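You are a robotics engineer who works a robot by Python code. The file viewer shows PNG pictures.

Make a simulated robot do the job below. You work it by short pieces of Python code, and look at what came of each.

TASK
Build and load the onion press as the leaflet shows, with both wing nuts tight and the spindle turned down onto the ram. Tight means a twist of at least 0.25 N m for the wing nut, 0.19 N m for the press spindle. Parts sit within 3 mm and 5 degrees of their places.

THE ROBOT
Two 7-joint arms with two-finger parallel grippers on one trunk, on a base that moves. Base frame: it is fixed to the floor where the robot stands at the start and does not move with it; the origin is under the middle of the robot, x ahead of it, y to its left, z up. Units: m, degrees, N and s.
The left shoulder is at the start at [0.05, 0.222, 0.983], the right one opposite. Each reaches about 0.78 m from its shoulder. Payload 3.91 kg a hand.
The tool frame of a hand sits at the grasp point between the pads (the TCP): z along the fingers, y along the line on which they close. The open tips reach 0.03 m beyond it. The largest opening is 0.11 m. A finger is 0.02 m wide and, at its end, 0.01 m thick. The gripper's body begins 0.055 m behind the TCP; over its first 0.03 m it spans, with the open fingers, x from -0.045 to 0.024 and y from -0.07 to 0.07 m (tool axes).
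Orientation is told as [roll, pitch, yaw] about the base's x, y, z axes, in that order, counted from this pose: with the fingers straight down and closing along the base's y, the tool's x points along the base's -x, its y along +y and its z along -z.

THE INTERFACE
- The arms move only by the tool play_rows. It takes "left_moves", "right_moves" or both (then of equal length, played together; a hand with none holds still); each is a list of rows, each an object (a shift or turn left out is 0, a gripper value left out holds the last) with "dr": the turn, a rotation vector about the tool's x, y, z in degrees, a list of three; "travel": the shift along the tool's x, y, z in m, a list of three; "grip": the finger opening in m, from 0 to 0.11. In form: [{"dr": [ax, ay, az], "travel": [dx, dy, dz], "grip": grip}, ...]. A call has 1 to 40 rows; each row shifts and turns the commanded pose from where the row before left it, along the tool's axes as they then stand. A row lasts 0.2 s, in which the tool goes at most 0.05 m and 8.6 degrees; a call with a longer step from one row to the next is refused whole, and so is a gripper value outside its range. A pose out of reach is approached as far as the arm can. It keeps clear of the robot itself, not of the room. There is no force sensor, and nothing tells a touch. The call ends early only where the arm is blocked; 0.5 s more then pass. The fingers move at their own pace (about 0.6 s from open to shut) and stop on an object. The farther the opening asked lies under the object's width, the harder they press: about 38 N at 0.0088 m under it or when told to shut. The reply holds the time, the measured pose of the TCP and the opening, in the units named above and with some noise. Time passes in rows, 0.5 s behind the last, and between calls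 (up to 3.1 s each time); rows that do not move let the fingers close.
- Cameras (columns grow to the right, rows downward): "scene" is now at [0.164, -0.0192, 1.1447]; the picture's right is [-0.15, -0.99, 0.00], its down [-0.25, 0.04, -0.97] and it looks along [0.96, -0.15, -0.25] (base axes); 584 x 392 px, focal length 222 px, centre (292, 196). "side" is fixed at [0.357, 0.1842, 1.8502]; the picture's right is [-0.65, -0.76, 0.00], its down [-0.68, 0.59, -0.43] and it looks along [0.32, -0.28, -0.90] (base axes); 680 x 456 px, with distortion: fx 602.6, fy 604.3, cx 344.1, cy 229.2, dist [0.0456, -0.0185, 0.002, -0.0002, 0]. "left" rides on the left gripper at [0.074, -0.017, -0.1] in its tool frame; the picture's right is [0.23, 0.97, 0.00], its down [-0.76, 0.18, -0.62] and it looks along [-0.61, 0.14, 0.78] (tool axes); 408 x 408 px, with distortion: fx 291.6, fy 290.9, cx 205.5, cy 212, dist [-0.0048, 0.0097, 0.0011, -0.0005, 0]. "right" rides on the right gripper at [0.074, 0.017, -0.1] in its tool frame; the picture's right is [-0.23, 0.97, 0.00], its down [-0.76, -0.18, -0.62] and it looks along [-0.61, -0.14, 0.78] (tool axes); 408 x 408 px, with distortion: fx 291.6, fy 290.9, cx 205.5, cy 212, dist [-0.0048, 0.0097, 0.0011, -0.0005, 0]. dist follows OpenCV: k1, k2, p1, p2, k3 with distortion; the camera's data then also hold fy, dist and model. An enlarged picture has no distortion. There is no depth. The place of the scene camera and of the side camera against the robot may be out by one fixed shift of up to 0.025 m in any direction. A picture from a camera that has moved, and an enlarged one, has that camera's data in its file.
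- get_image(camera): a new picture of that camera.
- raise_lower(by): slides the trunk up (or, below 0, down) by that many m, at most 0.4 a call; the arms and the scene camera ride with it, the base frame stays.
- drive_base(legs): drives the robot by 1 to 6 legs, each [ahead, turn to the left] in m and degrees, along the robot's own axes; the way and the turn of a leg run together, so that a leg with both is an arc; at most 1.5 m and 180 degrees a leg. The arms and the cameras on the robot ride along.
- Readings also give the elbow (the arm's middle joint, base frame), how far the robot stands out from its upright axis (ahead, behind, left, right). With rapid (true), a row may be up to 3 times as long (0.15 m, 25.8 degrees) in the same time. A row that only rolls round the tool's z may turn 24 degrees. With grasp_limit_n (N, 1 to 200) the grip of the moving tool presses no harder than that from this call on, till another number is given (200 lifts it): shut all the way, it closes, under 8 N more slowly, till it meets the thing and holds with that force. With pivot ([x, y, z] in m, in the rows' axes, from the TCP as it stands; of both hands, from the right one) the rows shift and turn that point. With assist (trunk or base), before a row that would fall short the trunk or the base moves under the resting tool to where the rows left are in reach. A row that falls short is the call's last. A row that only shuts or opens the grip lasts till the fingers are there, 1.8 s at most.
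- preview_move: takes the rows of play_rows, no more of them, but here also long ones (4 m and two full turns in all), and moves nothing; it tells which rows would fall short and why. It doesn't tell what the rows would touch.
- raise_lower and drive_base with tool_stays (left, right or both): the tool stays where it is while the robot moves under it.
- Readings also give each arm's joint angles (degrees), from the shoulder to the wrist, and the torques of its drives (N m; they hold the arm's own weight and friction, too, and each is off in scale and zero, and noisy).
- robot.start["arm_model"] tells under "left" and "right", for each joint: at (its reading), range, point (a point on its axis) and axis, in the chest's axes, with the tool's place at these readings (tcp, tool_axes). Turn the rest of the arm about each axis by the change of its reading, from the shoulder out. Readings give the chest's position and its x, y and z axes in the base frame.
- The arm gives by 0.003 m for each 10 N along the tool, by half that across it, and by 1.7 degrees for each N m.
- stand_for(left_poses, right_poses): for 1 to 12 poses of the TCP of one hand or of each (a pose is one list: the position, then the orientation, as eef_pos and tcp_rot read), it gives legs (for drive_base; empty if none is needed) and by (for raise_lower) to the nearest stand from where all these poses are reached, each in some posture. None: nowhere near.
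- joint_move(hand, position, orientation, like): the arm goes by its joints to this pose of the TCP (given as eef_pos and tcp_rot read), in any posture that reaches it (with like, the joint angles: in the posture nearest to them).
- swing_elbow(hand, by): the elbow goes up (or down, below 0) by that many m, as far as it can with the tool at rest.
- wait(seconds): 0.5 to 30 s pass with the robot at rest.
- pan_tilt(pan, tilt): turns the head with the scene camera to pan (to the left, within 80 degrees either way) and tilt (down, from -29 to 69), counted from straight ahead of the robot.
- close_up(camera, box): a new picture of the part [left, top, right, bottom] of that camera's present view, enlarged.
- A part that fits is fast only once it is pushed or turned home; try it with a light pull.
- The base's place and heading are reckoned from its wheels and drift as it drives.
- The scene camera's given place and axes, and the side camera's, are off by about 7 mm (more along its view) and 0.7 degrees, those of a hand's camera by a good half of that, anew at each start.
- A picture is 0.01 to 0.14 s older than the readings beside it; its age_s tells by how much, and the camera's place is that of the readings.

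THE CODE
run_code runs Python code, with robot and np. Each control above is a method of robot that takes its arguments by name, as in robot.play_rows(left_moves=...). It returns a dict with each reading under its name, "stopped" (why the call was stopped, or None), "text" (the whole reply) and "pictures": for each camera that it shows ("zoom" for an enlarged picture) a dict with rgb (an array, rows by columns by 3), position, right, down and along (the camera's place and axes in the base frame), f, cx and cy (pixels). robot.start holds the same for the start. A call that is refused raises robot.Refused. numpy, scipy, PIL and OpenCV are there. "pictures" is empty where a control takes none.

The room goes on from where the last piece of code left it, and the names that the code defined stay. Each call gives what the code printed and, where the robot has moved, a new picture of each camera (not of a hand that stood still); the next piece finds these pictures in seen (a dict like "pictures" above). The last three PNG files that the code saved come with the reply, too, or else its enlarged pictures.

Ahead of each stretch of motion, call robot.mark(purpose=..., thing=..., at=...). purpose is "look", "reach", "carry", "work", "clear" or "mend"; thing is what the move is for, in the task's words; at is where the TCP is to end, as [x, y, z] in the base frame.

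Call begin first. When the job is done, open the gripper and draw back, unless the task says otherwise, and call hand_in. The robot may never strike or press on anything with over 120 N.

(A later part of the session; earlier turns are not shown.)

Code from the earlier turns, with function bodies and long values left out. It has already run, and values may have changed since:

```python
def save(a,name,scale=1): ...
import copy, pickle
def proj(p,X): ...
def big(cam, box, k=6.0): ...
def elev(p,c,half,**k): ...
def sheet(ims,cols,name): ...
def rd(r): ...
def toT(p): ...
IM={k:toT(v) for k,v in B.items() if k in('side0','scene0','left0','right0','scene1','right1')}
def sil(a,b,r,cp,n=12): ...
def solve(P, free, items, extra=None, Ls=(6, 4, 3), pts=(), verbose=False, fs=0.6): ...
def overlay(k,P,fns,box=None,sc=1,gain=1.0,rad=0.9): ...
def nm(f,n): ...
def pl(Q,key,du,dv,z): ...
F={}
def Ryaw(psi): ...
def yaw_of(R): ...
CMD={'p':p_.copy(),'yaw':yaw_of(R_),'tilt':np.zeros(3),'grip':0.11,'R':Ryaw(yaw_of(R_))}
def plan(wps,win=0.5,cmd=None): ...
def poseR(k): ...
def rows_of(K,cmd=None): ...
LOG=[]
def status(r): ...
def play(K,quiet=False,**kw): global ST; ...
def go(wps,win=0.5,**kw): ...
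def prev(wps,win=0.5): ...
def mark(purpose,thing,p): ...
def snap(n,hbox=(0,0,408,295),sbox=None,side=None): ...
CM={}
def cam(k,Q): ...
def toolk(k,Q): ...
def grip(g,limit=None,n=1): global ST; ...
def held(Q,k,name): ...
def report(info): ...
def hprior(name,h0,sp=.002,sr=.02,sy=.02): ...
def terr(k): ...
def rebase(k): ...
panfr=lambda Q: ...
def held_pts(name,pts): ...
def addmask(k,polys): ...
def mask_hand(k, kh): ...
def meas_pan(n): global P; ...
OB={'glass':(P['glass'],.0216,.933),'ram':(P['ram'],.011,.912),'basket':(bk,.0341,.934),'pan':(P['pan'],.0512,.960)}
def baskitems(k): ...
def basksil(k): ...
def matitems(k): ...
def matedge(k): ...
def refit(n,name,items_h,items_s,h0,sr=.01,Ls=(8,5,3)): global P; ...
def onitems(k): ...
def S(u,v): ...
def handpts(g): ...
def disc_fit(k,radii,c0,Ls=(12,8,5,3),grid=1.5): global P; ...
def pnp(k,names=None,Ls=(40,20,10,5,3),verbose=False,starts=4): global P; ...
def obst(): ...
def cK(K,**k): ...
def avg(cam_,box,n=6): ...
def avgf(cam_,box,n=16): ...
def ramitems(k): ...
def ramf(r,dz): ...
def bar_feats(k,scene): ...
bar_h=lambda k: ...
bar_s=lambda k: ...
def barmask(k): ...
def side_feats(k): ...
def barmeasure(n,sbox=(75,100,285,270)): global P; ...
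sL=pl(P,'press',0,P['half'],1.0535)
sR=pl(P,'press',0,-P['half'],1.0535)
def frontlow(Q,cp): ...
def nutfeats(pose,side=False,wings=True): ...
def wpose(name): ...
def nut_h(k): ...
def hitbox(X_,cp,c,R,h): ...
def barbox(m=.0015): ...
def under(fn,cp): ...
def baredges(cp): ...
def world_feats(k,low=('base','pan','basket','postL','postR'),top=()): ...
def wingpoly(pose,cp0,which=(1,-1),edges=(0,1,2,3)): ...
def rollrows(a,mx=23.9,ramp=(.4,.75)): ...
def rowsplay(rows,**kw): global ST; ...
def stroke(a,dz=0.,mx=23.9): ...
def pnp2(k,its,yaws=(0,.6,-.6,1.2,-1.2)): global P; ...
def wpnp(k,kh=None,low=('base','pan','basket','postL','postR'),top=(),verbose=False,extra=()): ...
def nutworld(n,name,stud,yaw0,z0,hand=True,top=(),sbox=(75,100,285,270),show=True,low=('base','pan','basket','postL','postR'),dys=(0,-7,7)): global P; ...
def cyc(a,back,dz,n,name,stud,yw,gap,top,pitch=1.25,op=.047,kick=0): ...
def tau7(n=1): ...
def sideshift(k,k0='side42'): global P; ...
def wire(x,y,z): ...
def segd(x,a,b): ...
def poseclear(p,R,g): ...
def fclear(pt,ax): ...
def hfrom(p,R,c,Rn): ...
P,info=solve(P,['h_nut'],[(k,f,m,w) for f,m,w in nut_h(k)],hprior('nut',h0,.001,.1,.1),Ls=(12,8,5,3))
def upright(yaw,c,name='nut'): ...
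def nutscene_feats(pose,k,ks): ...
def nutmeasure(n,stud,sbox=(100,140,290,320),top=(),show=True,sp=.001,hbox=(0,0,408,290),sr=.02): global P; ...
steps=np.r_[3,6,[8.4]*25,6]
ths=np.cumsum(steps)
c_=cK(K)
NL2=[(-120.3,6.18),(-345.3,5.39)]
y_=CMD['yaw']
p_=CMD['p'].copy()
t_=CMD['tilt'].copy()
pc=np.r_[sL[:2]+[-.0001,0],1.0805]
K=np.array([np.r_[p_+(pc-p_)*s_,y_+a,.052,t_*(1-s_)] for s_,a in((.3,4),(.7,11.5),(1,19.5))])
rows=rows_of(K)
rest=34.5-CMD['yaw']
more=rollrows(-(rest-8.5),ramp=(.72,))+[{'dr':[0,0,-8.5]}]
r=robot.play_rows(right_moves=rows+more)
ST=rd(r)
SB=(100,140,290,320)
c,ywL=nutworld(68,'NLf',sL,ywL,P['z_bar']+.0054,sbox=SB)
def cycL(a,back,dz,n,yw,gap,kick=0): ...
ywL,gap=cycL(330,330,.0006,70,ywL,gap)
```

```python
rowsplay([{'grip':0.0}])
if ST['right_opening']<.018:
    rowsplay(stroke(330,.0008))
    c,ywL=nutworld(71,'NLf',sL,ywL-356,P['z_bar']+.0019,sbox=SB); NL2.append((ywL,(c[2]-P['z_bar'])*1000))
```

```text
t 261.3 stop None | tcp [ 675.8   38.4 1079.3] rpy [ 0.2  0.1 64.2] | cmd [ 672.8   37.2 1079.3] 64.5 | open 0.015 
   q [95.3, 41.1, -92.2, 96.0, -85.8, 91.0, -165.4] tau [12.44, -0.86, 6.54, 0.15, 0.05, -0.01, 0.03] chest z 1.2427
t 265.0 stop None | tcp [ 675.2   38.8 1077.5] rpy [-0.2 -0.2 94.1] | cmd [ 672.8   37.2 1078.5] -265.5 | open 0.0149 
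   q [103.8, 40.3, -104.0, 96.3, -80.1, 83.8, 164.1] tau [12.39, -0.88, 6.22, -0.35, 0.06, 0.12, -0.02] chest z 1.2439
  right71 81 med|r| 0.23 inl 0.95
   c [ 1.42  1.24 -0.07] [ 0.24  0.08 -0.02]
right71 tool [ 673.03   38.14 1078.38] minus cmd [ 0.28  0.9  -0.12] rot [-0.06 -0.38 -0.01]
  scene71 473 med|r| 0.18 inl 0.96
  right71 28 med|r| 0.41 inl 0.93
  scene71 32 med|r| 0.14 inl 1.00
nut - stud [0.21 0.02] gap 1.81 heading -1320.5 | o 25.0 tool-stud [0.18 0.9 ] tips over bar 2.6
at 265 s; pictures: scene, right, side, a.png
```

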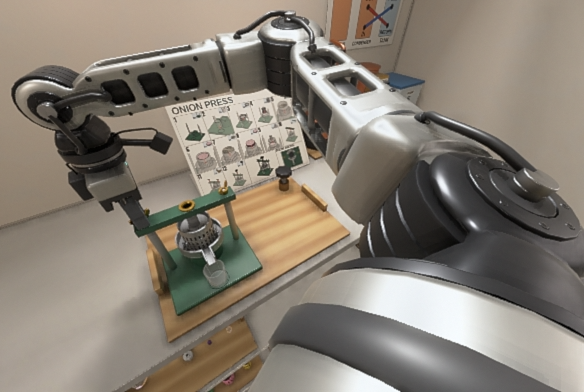

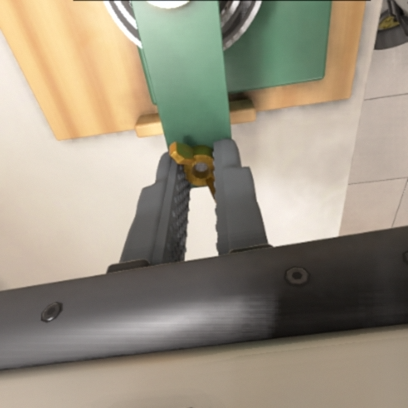

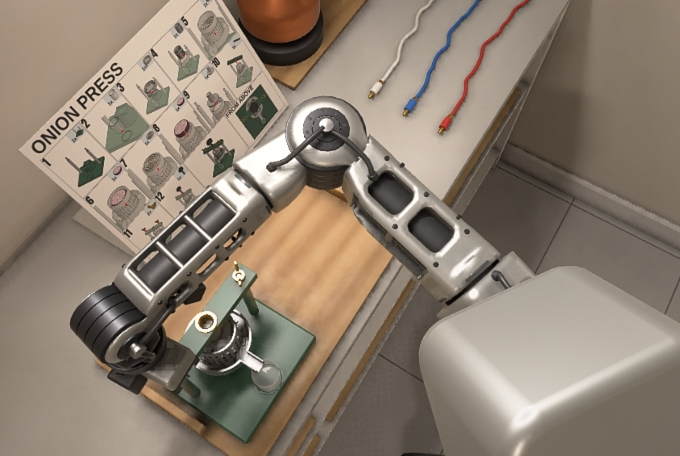

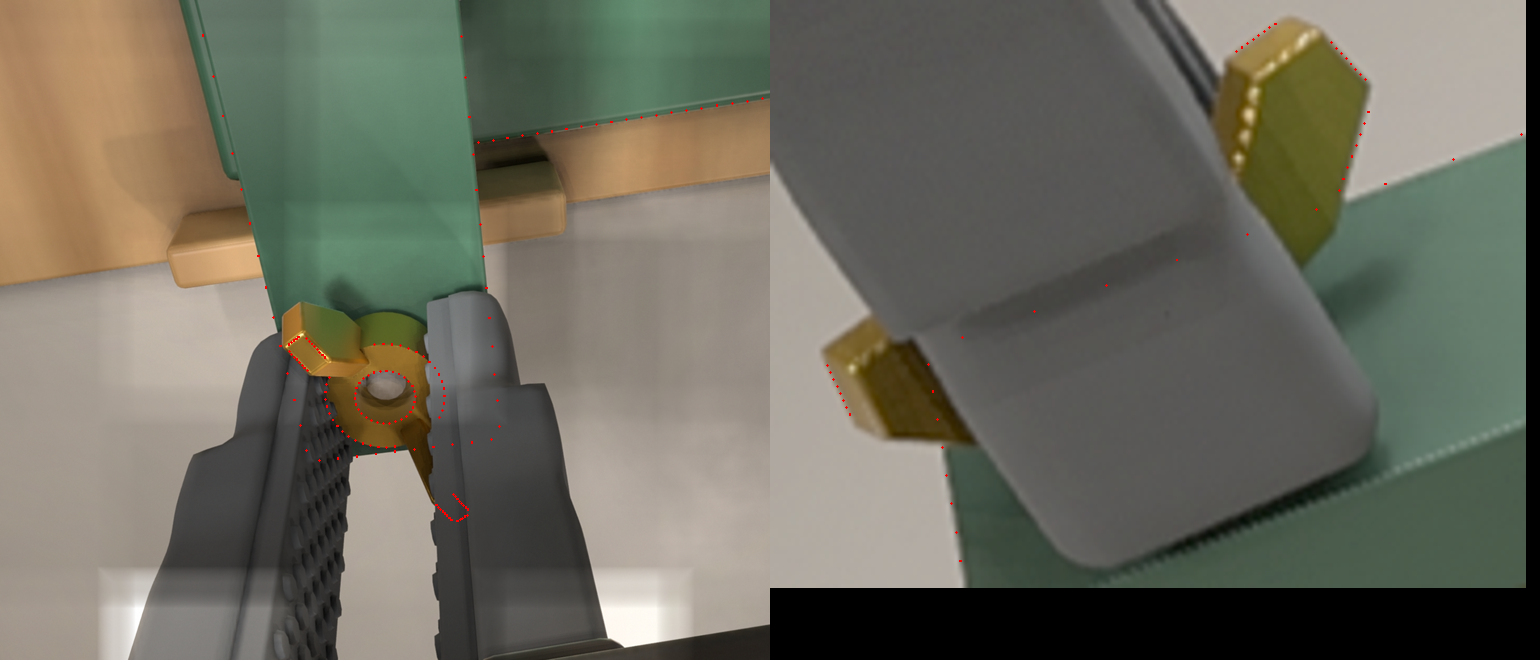

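```python
rows=[{'grip':.047}]+stroke(-333,-.0005); Rm=CMD['R']; rows[1]['travel']=list(np.round(np.array(rows[1]['travel'])+Rm.T@[-.0002,-.0006,0],6))
rowsplay(rows+[{'grip':0.0}])
if ST['right_opening']<.018:
    rowsplay(stroke(333,.0008))
    c,ywL=nutworld(72,'NLf',sL,ywL-360,P['z_bar']+.00056,sbox=SB); NL2.append((ywL,(c[2]-P['z_bar'])*1000))
```

```text
t 269.7 stop None | tcp [ 675.3   37.1 1079.9] rpy [ 0.1  0.2 67.3] | cmd [ 672.6   36.6 1079. ] 67.5 | open 0.015 
   q [95.2, 41.4, -91.7, 96.3, -85.8, 91.4, -168.4] tau [12.7, -0.59, 6.73, -0.05, 0.03, -0.03, -0.06] chest z 1.2403
t 273.3 stop None | tcp [ 675.4   37.2 1078.1] rpy [-0.   0.4 93.9] | cmd [ 672.6   36.6 1078.2] -265.5 | open 0.0149 
   q [104.1, 40.4, -103.9, 96.2, -79.9, 84.6, 164.0] tau [12.72, -1.89, 6.63, -0.08, 0.36, -0.23, 0.0] chest z 1.2385
  right72 98 med|r| 0.33 inl 0.95
   c [ 2.04  1.03 -1.19] [0.17 0.04 1.12]
right72 tool [ 673.24   36.15 1077.9 ] minus cmd [ 0.68 -0.49 -0.3 ] rot [0.04 0.12 1.07]
  scene72 471 med|r| 0.16 inl 0.97
  right72 30 med|r| 0.45 inl 0.93
  scene72 40 med|r| 0.13 inl 1.00
nut - stud [0.17 0.04] gap 0.65 heading -1679.7 | o 24.8 tool-stud [ 0.38 -1.09] tips over bar 2.1
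at 273 s; pictures: scene, side, a.png
```

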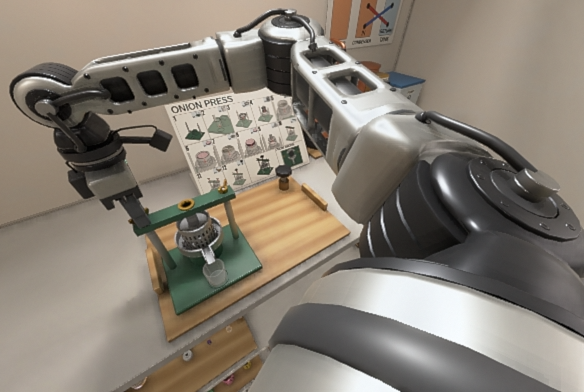

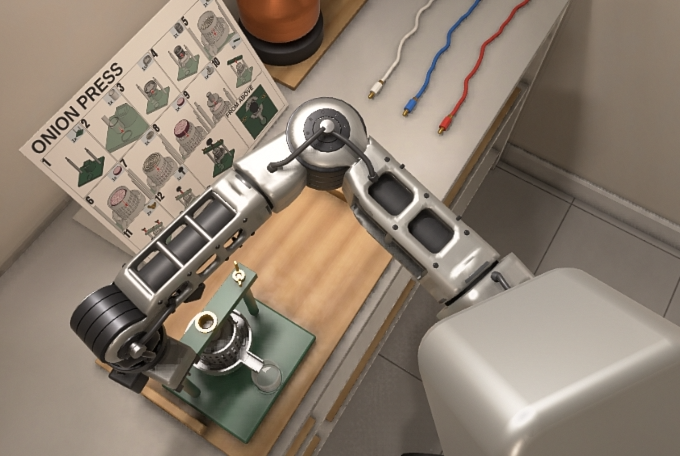

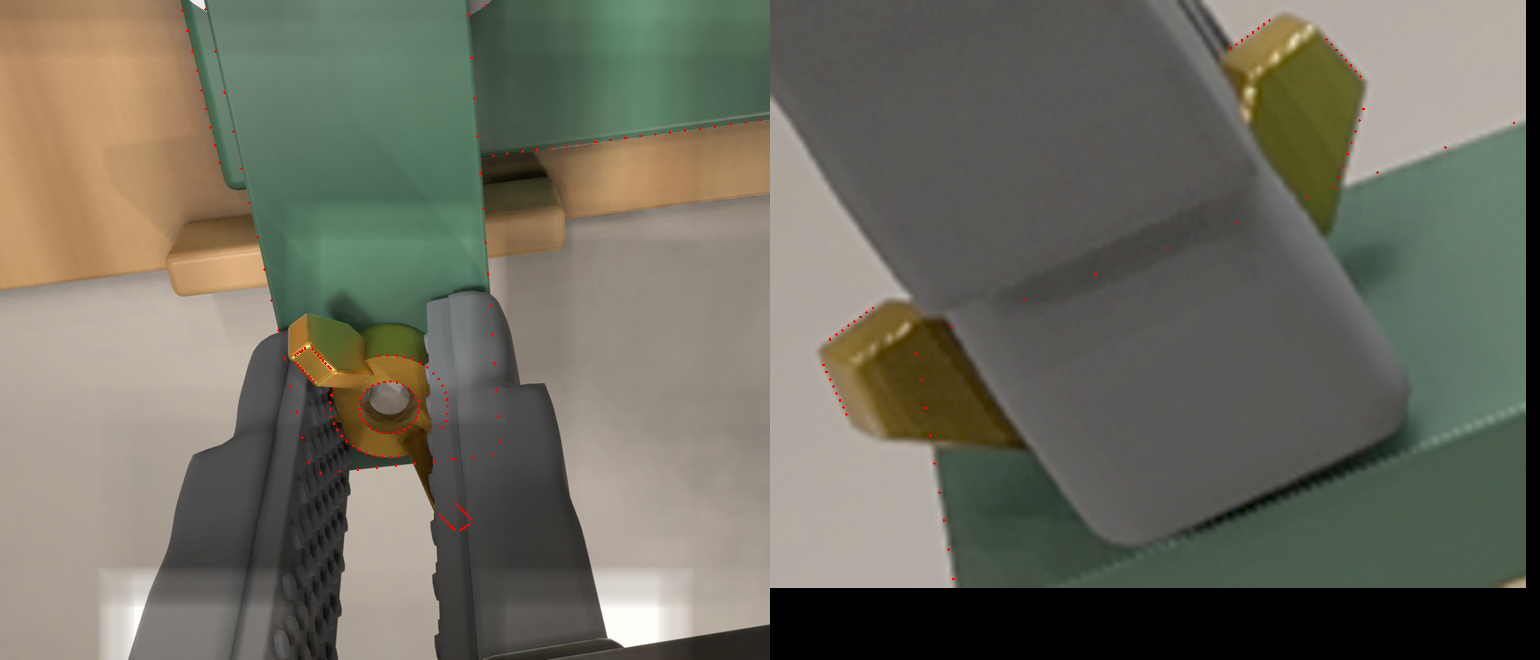

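```python
rows=[{'grip':.047}]+stroke(-333,-.0005); Rm=CMD['R']; rows[1]['travel']=list(np.round(np.array(rows[1]['travel'])+Rm.T@[-.0002,.0005,0],6))
rowsplay(rows+[{'grip':0.0}]); TQ2=[]
assert ST['right_opening']<.018
y0=CMD['yaw']
rowsplay(stroke(215,.0006)); TQ2.append((ywL-27+CMD['yaw']-y0,tau7()))
for a in(40,30,25,22):
    if tau7()>.45: break
    if tau7()>.33: a=min(a,25)
    rowsplay(rollrows(a,mx=12,ramp=(.8,))); TQ2.append((ywL-27+CMD['yaw']-y0,tau7()))
print(TQ2)
snap(73,hbox=(0,0,408,290),sbox=SB,side=(120,230,330,420))
c,ywL=nutworld(73,'NLf',sL,TQ2[-1][0]+5,P['z_bar']-.0002,sbox=SB); NL2.append((ywL,(c[2]-P['z_bar'])*1000)); Q=sideshift('side73')
```

```text
t 277.8 stop None | tcp [ 675.2   37.4 1078. ] rpy [-0.1 -0.1 67.2] | cmd [ 672.4   37.1 1078.7] 67.5 | open 0.0149 
   q [96.9, 41.3, -94.0, 96.4, -84.9, 89.8, -168.3] tau [11.95, -0.56, 6.4, -0.02, 0.33, 0.02, 0.02] chest z 1.2416
t 280.4 stop None | tcp [ 675.1   37.9 1077.1] rpy [   0.    -0.1 -147.7] | cmd [ 672.4   37.1 1078.1] -147.5 | open 0.0149 
   q [100.0, 40.9, -98.2, 96.2, -82.7, 87.7, 46.4] tau [12.22, -1.42, 6.43, 0.35, 0.49, -0.17, 0.13] chest z 1.2398
t 281.6 stop None | tcp [ 674.8   38.  1077. ] rpy [  0.1   0.2 172.7] | cmd [ 672.4   37.1 1078.1] -187.5 | open 0.015 
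   q [101.9, 40.7, -100.5, 96.3, -81.5, 86.6, 85.9] tau [12.0, -1.86, 6.18, 0.38, 0.51, -0.14, 0.3] chest z 1.238
t 282.5 stop None | tcp [ 674.8   38.2 1077. ] rpy [  0.1   0.2 142.9] | cmd [ 672.4   37.1 1078.1] -217.5 | open 0.0151 
   q [102.3, 40.6, -101.0, 96.3, -81.2, 86.3, 115.6] tau [12.69, -0.97, 6.1, -0.9, 0.17, -0.02, 0.37] chest z 1.238
t 283.4 stop None | tcp [ 674.9   38.1 1077. ] rpy [ -0.    0.2 117.8] | cmd [ 672.4   37.1 1078.1] -242.5 | open 0.0153 
   q [102.5, 40.5, -102.1, 96.3, -81.1, 85.3, 140.7] tau [11.57, -0.79, 6.75, -0.24, 0.46, -0.18, 0.49] chest z 1.2415
[(np.float64(-1921.654430943934), 0.13), (np.float64(-1961.654430943934), 0.3), (np.float64(-1991.6545309439339), 0.37), (np.float64(-2016.6545309439339), 0.49)]
  right73 111 med|r| 0.21 inl 0.95
   c [1.7  2.2  0.07] [-0.01 -0.12  0.91]
right73 tool [ 672.82   37.61 1077.88] minus cmd [ 0.47  0.47 -0.22] rot [-0.08  0.18  1.68]
  scene73 467 med|r| 0.17 inl 0.97
  right73 45 med|r| 0.49 inl 0.98
  scene73 16 med|r| 0.24 inl 1.00
nut - stud [0.12 0.12] gap -0.61 heading -1999.8 | o 41.0 tool-stud [-0.03  0.37] tips over bar 2.1
  side73 115 med|r| 0.10 inl 1.00
press shift [-0.0997  0.0821  0.0442]
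at 283 s; pictures: scene, right, side, a.png
```

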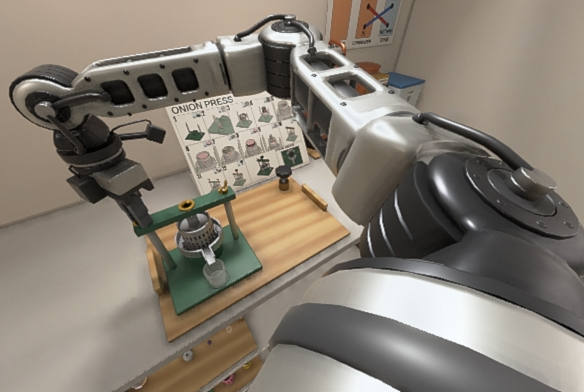

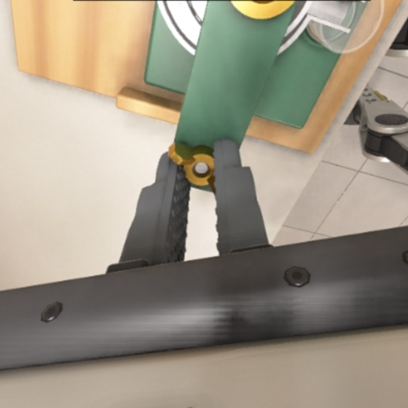

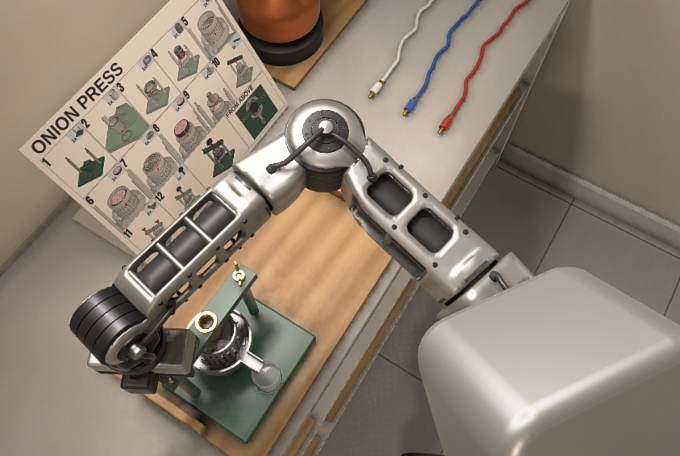

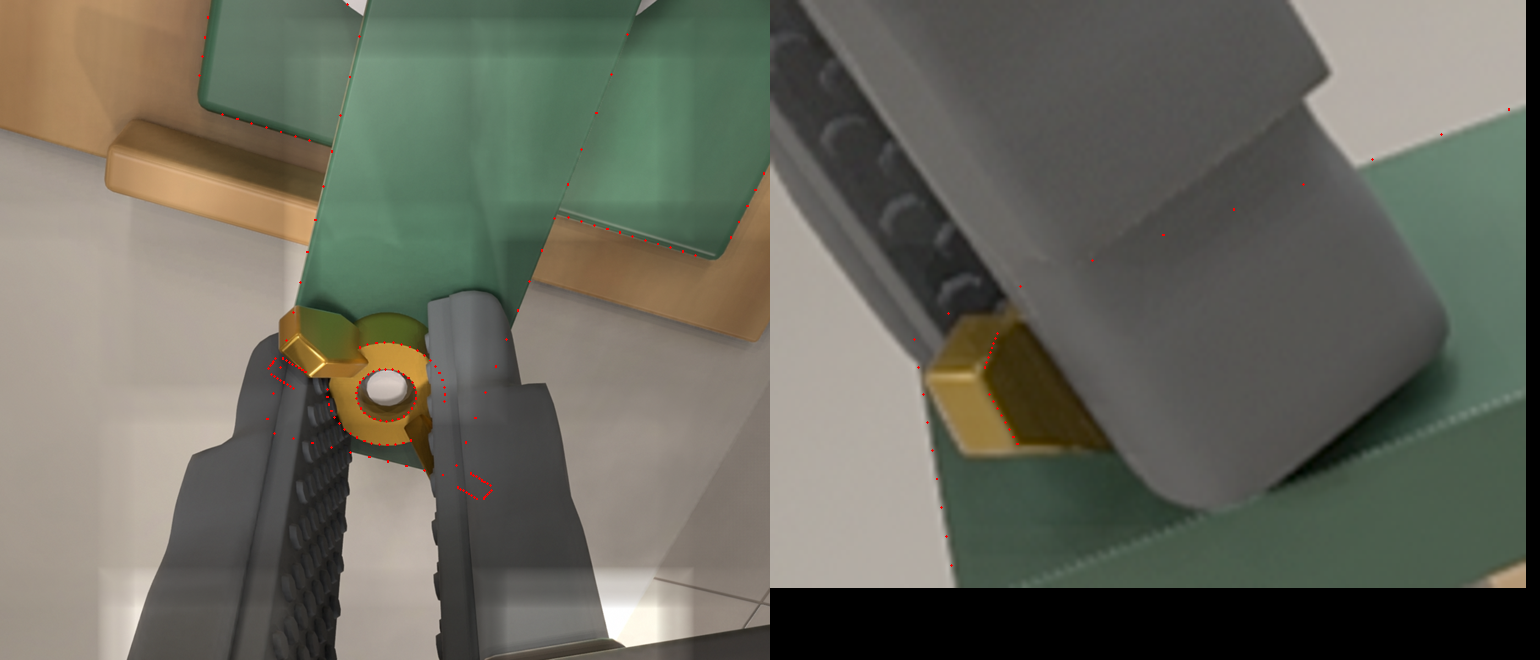

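```python
rebase('right73'); CMD['yaw']=-242.3; CMD['R']=Ryaw(-242.3)
OB['nutL']=(sL[:2],.02,1.067); print(P['knob'],OB['knob'])
kn=np.array(P['knob'][:2])
mark('clear','wing nut',np.r_[sL[:2],1.115])
grip(.05)
go([dict(z=1.112,v=.1)],win=.2)
snap(74,hbox=(0,0,408,290),sbox=SB)
mark('reach','press spindle',np.r_[kn,.955])
wp=[dict(p=[.70,-.02,1.125],yaw=-222,v=.2),dict(p=[.77,-.26,1.11],yaw=-155,grip=.075,v=.2),dict(p=np.r_[kn,1.05],yaw=-125,v=.2),dict(z=1.0,yaw=-112.5,v=.12),dict(t=.1)]
c_=cK(plan(wp)); print({k:v for k,v in c_.items() if 'bar' not in k}); prev(wp); assert min(c_.values())>8
go(wp)
snap(75,hbox=(0,0,408,290),sbox=(200,130,360,250))
save(IM['right75']['rgb'][::2,::2],'a.png'); save(IM['scene75']['rgb'],'b.png')
```

```text
[ 0.7905 -0.3418] (array([ 0.7905, -0.3418]), 0.0265, 0.949)
t 283.9 stop None | tcp [ 673.8   39.1 1078.3] rpy [  0.    0.2 117.3] | cmd [ 672.8   37.6 1077.9] -242.3 | open 0.0504 
   q [102.5, 40.5, -102.1, 96.5, -81.1, 85.3, 141.4] tau [12.37, -1.05, 6.28, -0.78, -0.01, 0.05, -0.01] chest z 1.2415
t 284.9 stop None | tcp [ 673.    39.8 1113.4] rpy [  0.    0.1 117.2] | cmd [ 672.8   37.6 1112. ] -242.3 | open 0.0504 
   q [105.7, 40.2, -99.9, 95.5, -78.2, 89.3, 140.9] tau [12.43, -0.48, 6.46, -1.1, -0.05, 0.1, -0.06] chest z 1.2415
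{'studL': 36, 'knob': 24, 'nutR': 24, 'nutL': 16}
20 rows; every row is in reach
t 289.1 stop None | tcp [ 788.4 -341.6 1000.1] rpy [   0.1   -0.2 -113.1] | cmd [ 790.5 -341.8 1000. ] -112.5 | open 0.0755 
   q [89.1, 76.0, -99.8, 67.0, -86.3, 80.2, -52.3] tau [7.94, -0.16, 5.67, -0.33, 0.05, -0.09, -0.08] chest z 1.2426
at 289 s; pictures: scene, right, side, a.png, b.png
```

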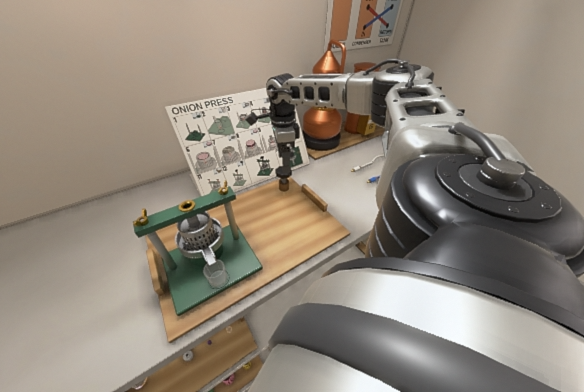

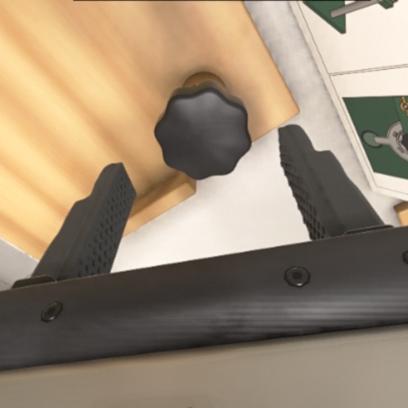

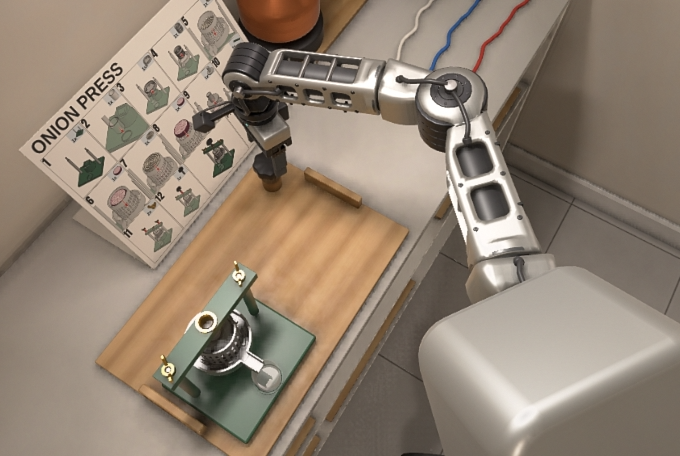

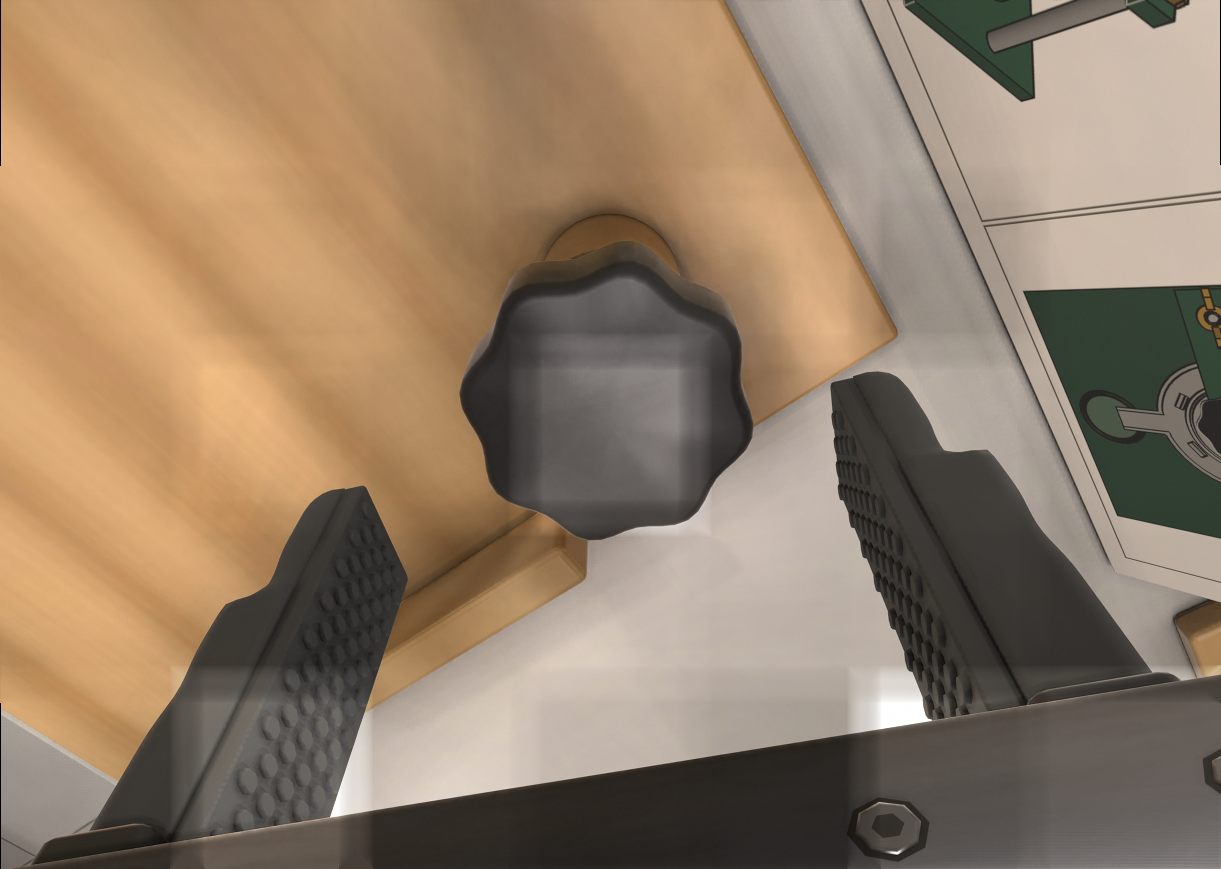

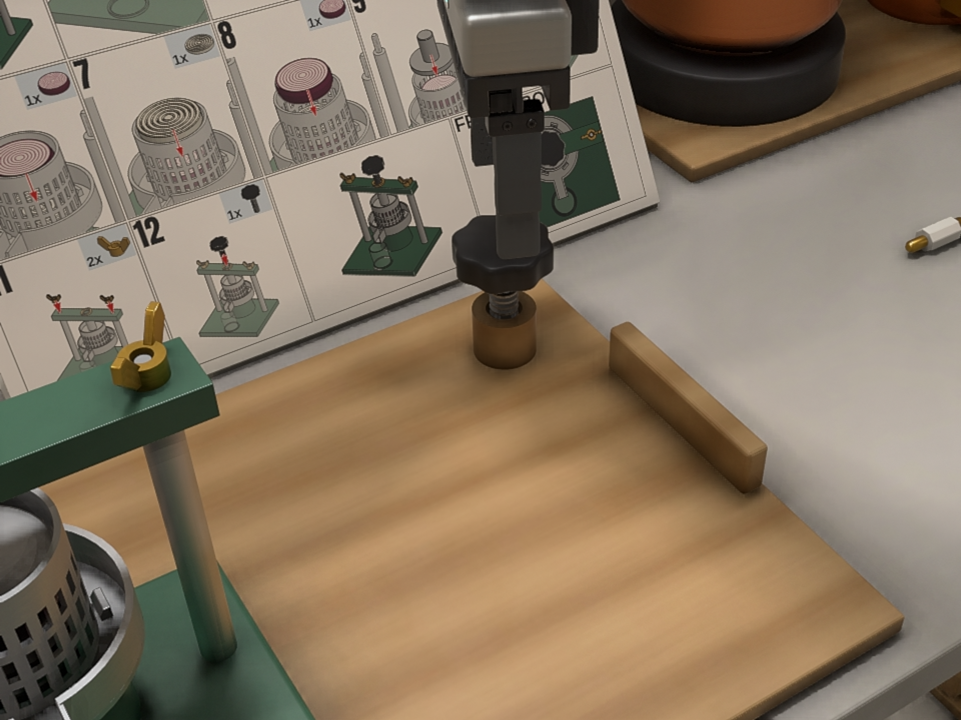

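```python
P['kd']=np.array([.026,.0018,.0165,.0,.008,.059])  # mean r, lobe, top edge z, bottom edge z, shank r, shank length
P['KN']=np.r_[kn,.930,0,0,0]
def knobfeats(pose,cp,m=22):
    c,R=pose(P); v_=R.T@(cp-c); a0=np.arctan2(v_[1],v_[0])
    def arc(lo,hi,iz):
        w=np.linspace(lo,hi,50); y0=np.arctan2(R[1,0],R[0,0])
        def f(Q,c_):
            c,R=pose(Q); d=Q['kd']; ph=w; r=d[0]+d[1]*np.cos(8*ph); dr=-8*d[1]*np.sin(8*ph); e=np.stack([np.cos(ph),np.sin(ph),0*ph],1); t=np.stack([-np.sin(ph),np.cos(ph),0*ph],1)
            T_=dr[:,None]*e+r[:,None]*t; T_/=np.linalg.norm(T_,axis=1)[:,None]; O=np.stack([T_[:,1],-T_[:,0],0*ph],1)
            return c+(r[:,None]*e+[0,0,d[iz]])@R.T,T_@R.T,O@R.T
        return f
    m=np.radians(m)
    return [(nm(arc(a0+np.pi/2+m*.3,a0+3*np.pi/2-m*.3,2),'knob far top'),'+',.7),(nm(arc(a0-np.pi/2+m*1.5,a0+np.pi/2-m*1.5,3),'knob near bottom'),'+',.5)]
k='sideK'; IM[k]=toT(big('side',(235,140,305,210))); P['c_'+k]=P['c_side42'].copy()
mask_hand('scene75','right75'); P['c_scene75']=P['c_scene73'].copy(); P['c_scene62']=P['c_scene61'].copy(); mask_hand('scene62','right62')
F['_w']=world_feats('scene62',top=['postLtop']); pnp('scene62',['_w']); P['c_scene34']=P['c_scene42'].copy(); mask_hand('scene34','right34')
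F['_w']=[f for n_ in('base','pan','basket','postR','postRtop','nutB') for f in F[n_]]; pnp('scene34',['_w'])
k='right75'; mask_hand(k,k); P['c_'+k]=np.r_[CM[k]['p']-toolk(k,dict(P,**{'c_'+k:np.zeros(6)}))[0],0,0,0]*.5
ks_=['scene34','scene62','scene75','right75']; K0=P['KN'].copy(); d0=P['kd'].copy()
for Ls in((20,10,6),(5,3)):
    its=[(k,f,m,w) for k in ks_ for f,m,w in knobfeats(wpose('KN'),cam(k,P)['position'])]
    P,info=solve(P,['KN','kd','c_right75'],its,lambda Q:[(Q['KN']-K0)/[.003,.003,.003,.03,.03,.1],(Q['kd']-d0)/[.002,.001,.003,1e-5,1e-5,1e-5],Q['c_right75'][:3]/.0015,Q['c_right75'][3:]/.003],Ls=Ls)
report(info); print(P['KN'][:3]*1000,np.degrees(P['KN'][3:]),P['kd']*1000); terr('right75')
def kv(k,h,sc):
    u_=proj(cam(k,P),P['KN'][:3])[0]; return overlay(k,P,[f[0] for f in knobfeats(wpose('KN'),cam(k,P)['position'])]+[sil(P['KN'][:3],P['KN'][:3]-[0,0,.03],.008,cam(k,P)['position'])[0]],box=(u_[0]-h,u_[1]-h,u_[0]+h,u_[1]+h*1.2),sc=sc,gain=1.5)
sheet([kv('scene34',100,2.5),kv('scene62',100,2.5),kv('right75',400,.62)],3,'a.png')
```

```text
scene62 457 med|r| 0.19 inl 0.95
  scene34 335 med|r| 0.16 inl 0.94
  right75 100 med|r| 0.37 inl 0.93
  scene34 93 med|r| 0.55 inl 0.95
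  scene62 96 med|r| 0.34 inl 0.97
  scene75 76 med|r| 0.31 inl 0.93
[ 790.9265 -342.2086  932.7371] [ 0.3164 -0.5962 -0.0351] [26.2254  1.3124 13.8872  0.0001  8.     59.    ]
right75 tool [ 788.92 -343.31 1000.33] minus cmd [-1.58 -1.51  0.33] rot [ 0.12 -0.27 -0.13]
at 289 s; pictures: a.png
```

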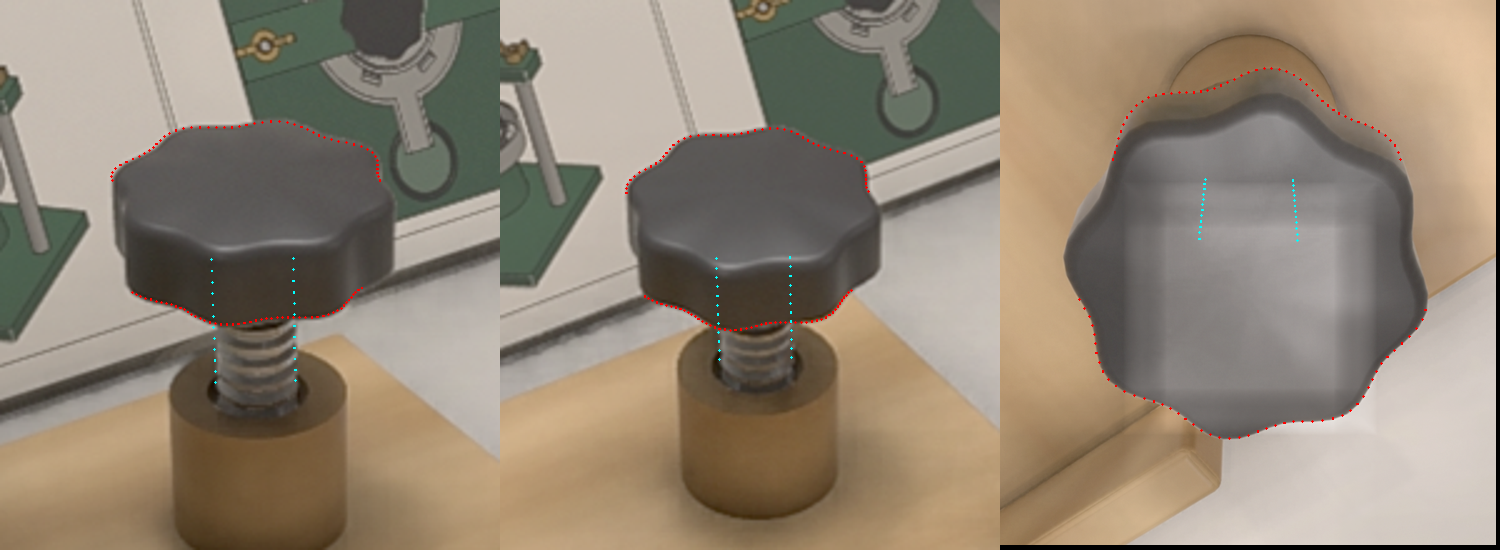

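```python
rebase('right75'); tg=np.r_[P['KN'][:2],.957]
go([dict(p=np.r_[tg[:2],.985],yaw=-112.5,grip=.068,v=.06),dict(p=tg,v=.06),dict(t=.1)],win=.3)
snap(76,hbox=(60,40,350,280),sbox=(250,140,320,210))
k='right76'; mask_hand(k,k); its=knobfeats(wpose('KN'),cam(k,P)['position']); info=pnp2(k,its,yaws=(0,)); p,R=toolk(k,P); print('knob in tool',R.T@(P['KN'][:3]-p)*1000)
save(overlay(k,P,[f[0] for f in its],sc=.65,gain=1.3),'a.png')
```

```text
t 290.8 stop None | tcp [ 789.5 -340.4  957.2] rpy [   0.    0. -113.] | cmd [ 790.9 -342.2  957. ] -112.5 | open 0.0681 
   q [86.8, 73.6, -106.1, 64.2, -82.3, 72.4, -53.5] tau [9.2, 1.03, 5.48, -0.5, -0.05, 0.01, -0.04] chest z 1.2426
  right76 96 med|r| 0.64 inl 0.93
   c [ 0.88 -0.49 -1.23] [ 0.13 -0.15  0.07]
right76 tool [ 790.59 -341.4   956.99] minus cmd [-0.34  0.81 -0.01] rot [0.29 0.09 0.06]
knob in tool [-0.6548  0.4995 24.2595]
at 291 s; pictures: scene, right, side, a.png
```

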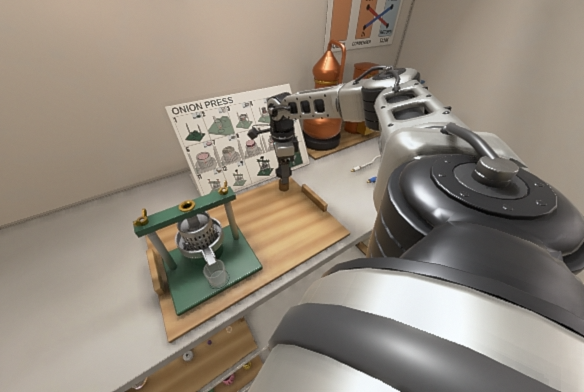

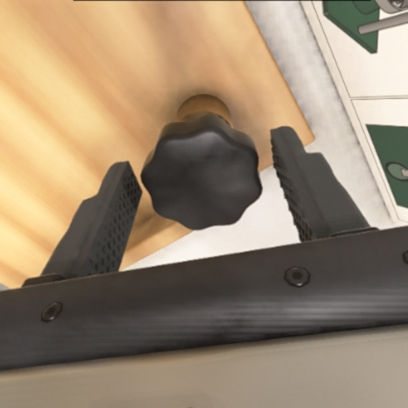

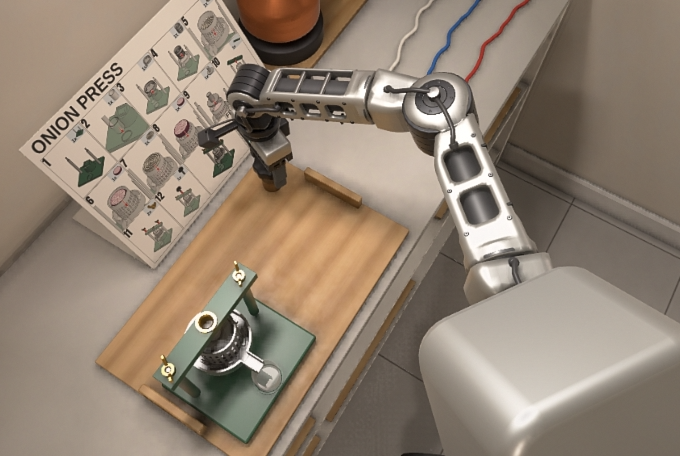

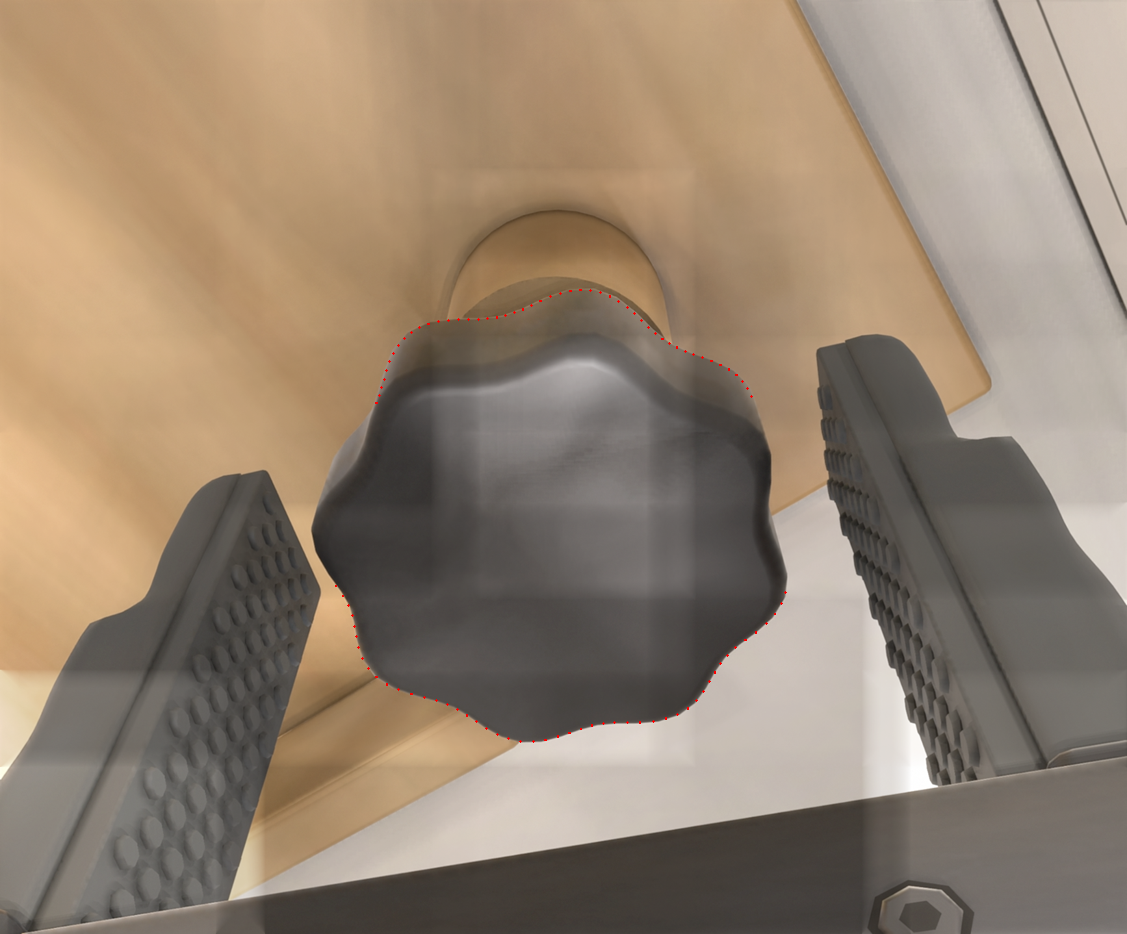

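```python
rebase('right76')
rowsplay([{'travel':[-.0006,.0004,0],'grip':.06},{'grip':0.0}],grasp_limit_n=200)
bush=pl(P,'bar',0,0,P['z_bush']); print(bush)
mark('carry','press spindle',bush+[0,0,.083])
go([dict(d=[0,0,.045],v=.06),dict(t=.1)],win=.3)
snap(77,hbox=(60,40,350,280),sbox=(250,130,320,200))
p,R=toolk('right76',P); P['h_knob']=np.r_[-.0002,0,.0243,0,0,P['KN'][5]-np.radians(yaw_of(R))]; h0=P['h_knob'].copy()
k='right77'; mask_hand(k,k); pose=lambda Q:held(Q,k,'knob'); its=knobfeats(pose,cam(k,P)['position'])
P,info=solve(P,['h_knob'],[(k,f,m,w) for f,m,w in its],hprior('knob',h0,.001,.02,.05),Ls=(12,8,5,3)); report(info); print(P['h_knob'][:3]*1000,np.degrees(P['h_knob'][3:]))
sheet([overlay(k,P,[f[0] for f in its],sc=.45,gain=1.3),overlay('scene77',P,[],sc=1.6,gain=1.4)],2,'a.png')
```

```text
t 292.1 stop None | tcp [ 790.1 -341.3  957.9] rpy [   0.1   -0.1 -113. ] | cmd [ 790.7 -342.1  957. ] -112.4 | open 0.0549 
   q [86.8, 73.6, -106.0, 64.0, -82.3, 72.5, -53.7] tau [8.64, 0.75, 5.43, -0.5, -0.06, 0.01, -0.04] chest z 1.2426
[ 0.6721 -0.0414  1.0499]
t 293.6 stop None | tcp [ 790.3 -341.1 1002.1] rpy [   0.    -0.1 -113. ] | cmd [ 790.7 -342.1 1002. ] -112.4 | open 0.0549 
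   q [92.0, 75.7, -103.4, 66.5, -85.0, 79.7, -52.6] tau [9.16, -0.94, 6.2, -0.66, -0.05, 0.05, -0.08] chest z 1.2426
  right77 89 med|r| 0.34 inl 0.91
[ 0.5137  0.1141 24.4799] [ -0.2117   0.0086 112.3074]
at 294 s; pictures: scene, right, side, a.png
```

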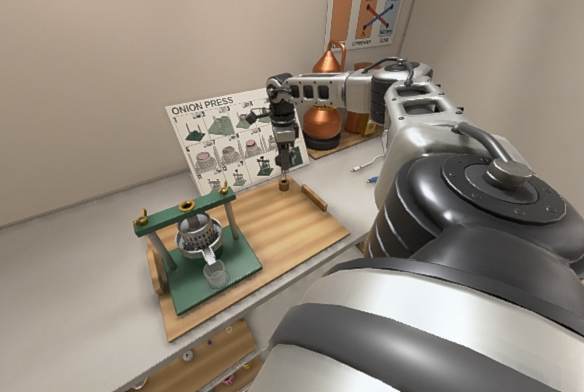

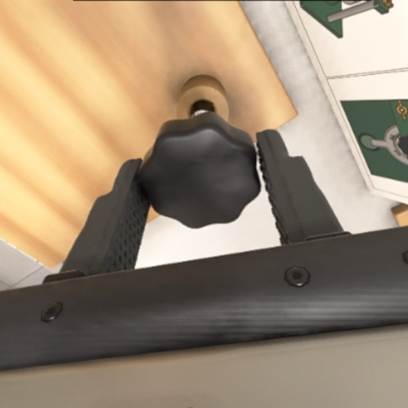

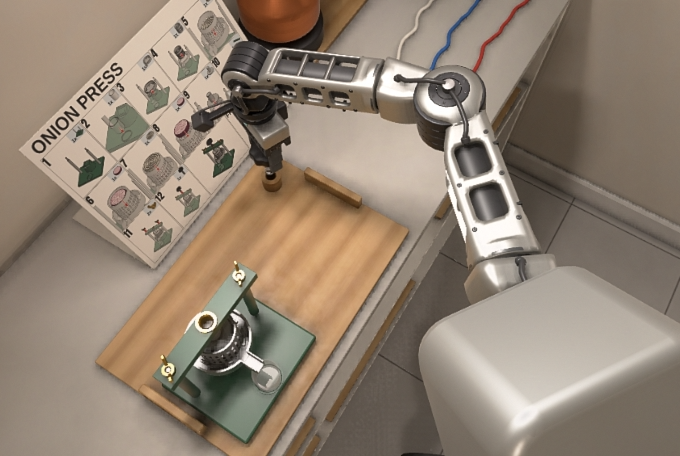

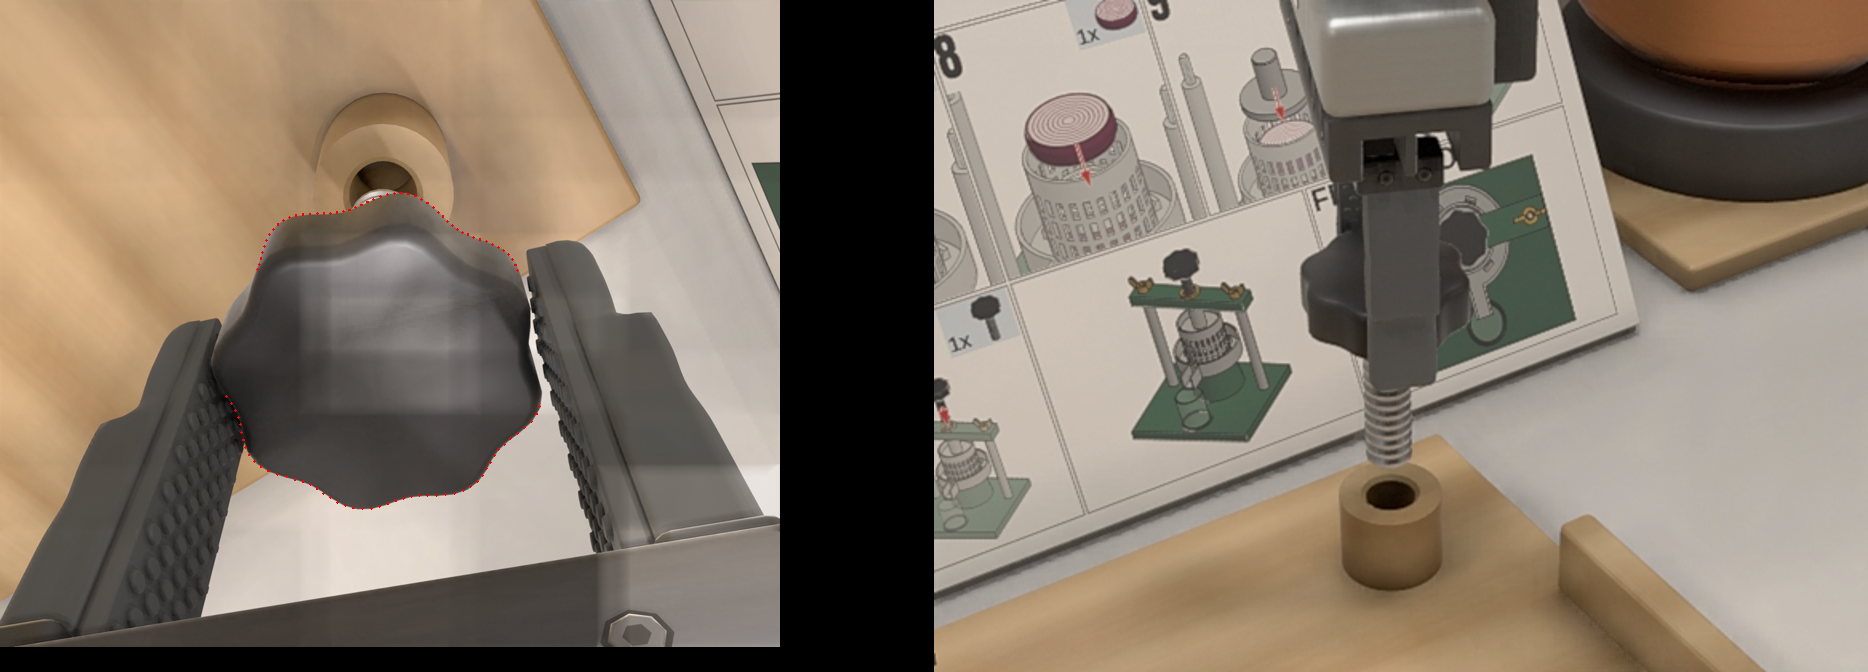

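```python
k='right77'; ks='scene77'; P['c_'+k]=np.r_[CM[k]['p']-toolk(k,dict(P,**{'c_'+k:np.zeros(6)}))[0],0,0,0]; P['c_'+ks]=P['c_scene75'].copy()
c,R=held(P,k,'knob'); print(c); e_=elev(cam(ks,P),c-[0,0,.04],.025,px=.0001,grid=.005,hy=.035,gain=1.3); save(e_,'c.png')
P['kd'][5]=.0615
KP=[[.0275*np.cos(a),.0275*np.sin(a),z] for a in np.linspace(0,6.28,17) for z in(-.001,.015)]+[[.008*np.cos(a),.008*np.sin(a),-z] for a in np.linspace(0,6.28,9) for z in np.linspace(0,.0615,12)]
HELD=held_pts('knob',KP); OB['knob']=(np.array(P['KN'][:2]),.018,.902); OB['bush']=(bush[:2],.015,1.05)
zt=bush[2]+.008+.0615+.0244; tg=np.r_[bush[:2],zt]; print(zt)
wp=[dict(p=[.785,-.32,1.06],yaw=-90,v=.15),dict(p=[.76,-.13,1.155],yaw=-25,v=.17),dict(p=[.715,-.06,1.162],yaw=10,v=.15),dict(p=np.r_[tg[:2],1.16],yaw=38,v=.12),dict(p=tg,yaw=54,v=.05),dict(t=.2)]
c_=cK(plan(wp)); print({k:v for k,v in c_.items() if 'bar' not in k},min(v for k,v in c_.items() if 'bar' in k)); prev(wp)
```

```text
[ 0.7911 -0.3417  0.9775]
1.1438475265063421
{'held-knob': 15, 'held-bush': 8} 12
24 rows; every row is in reach
at 294 s; pictures: scene, side, c.png
```

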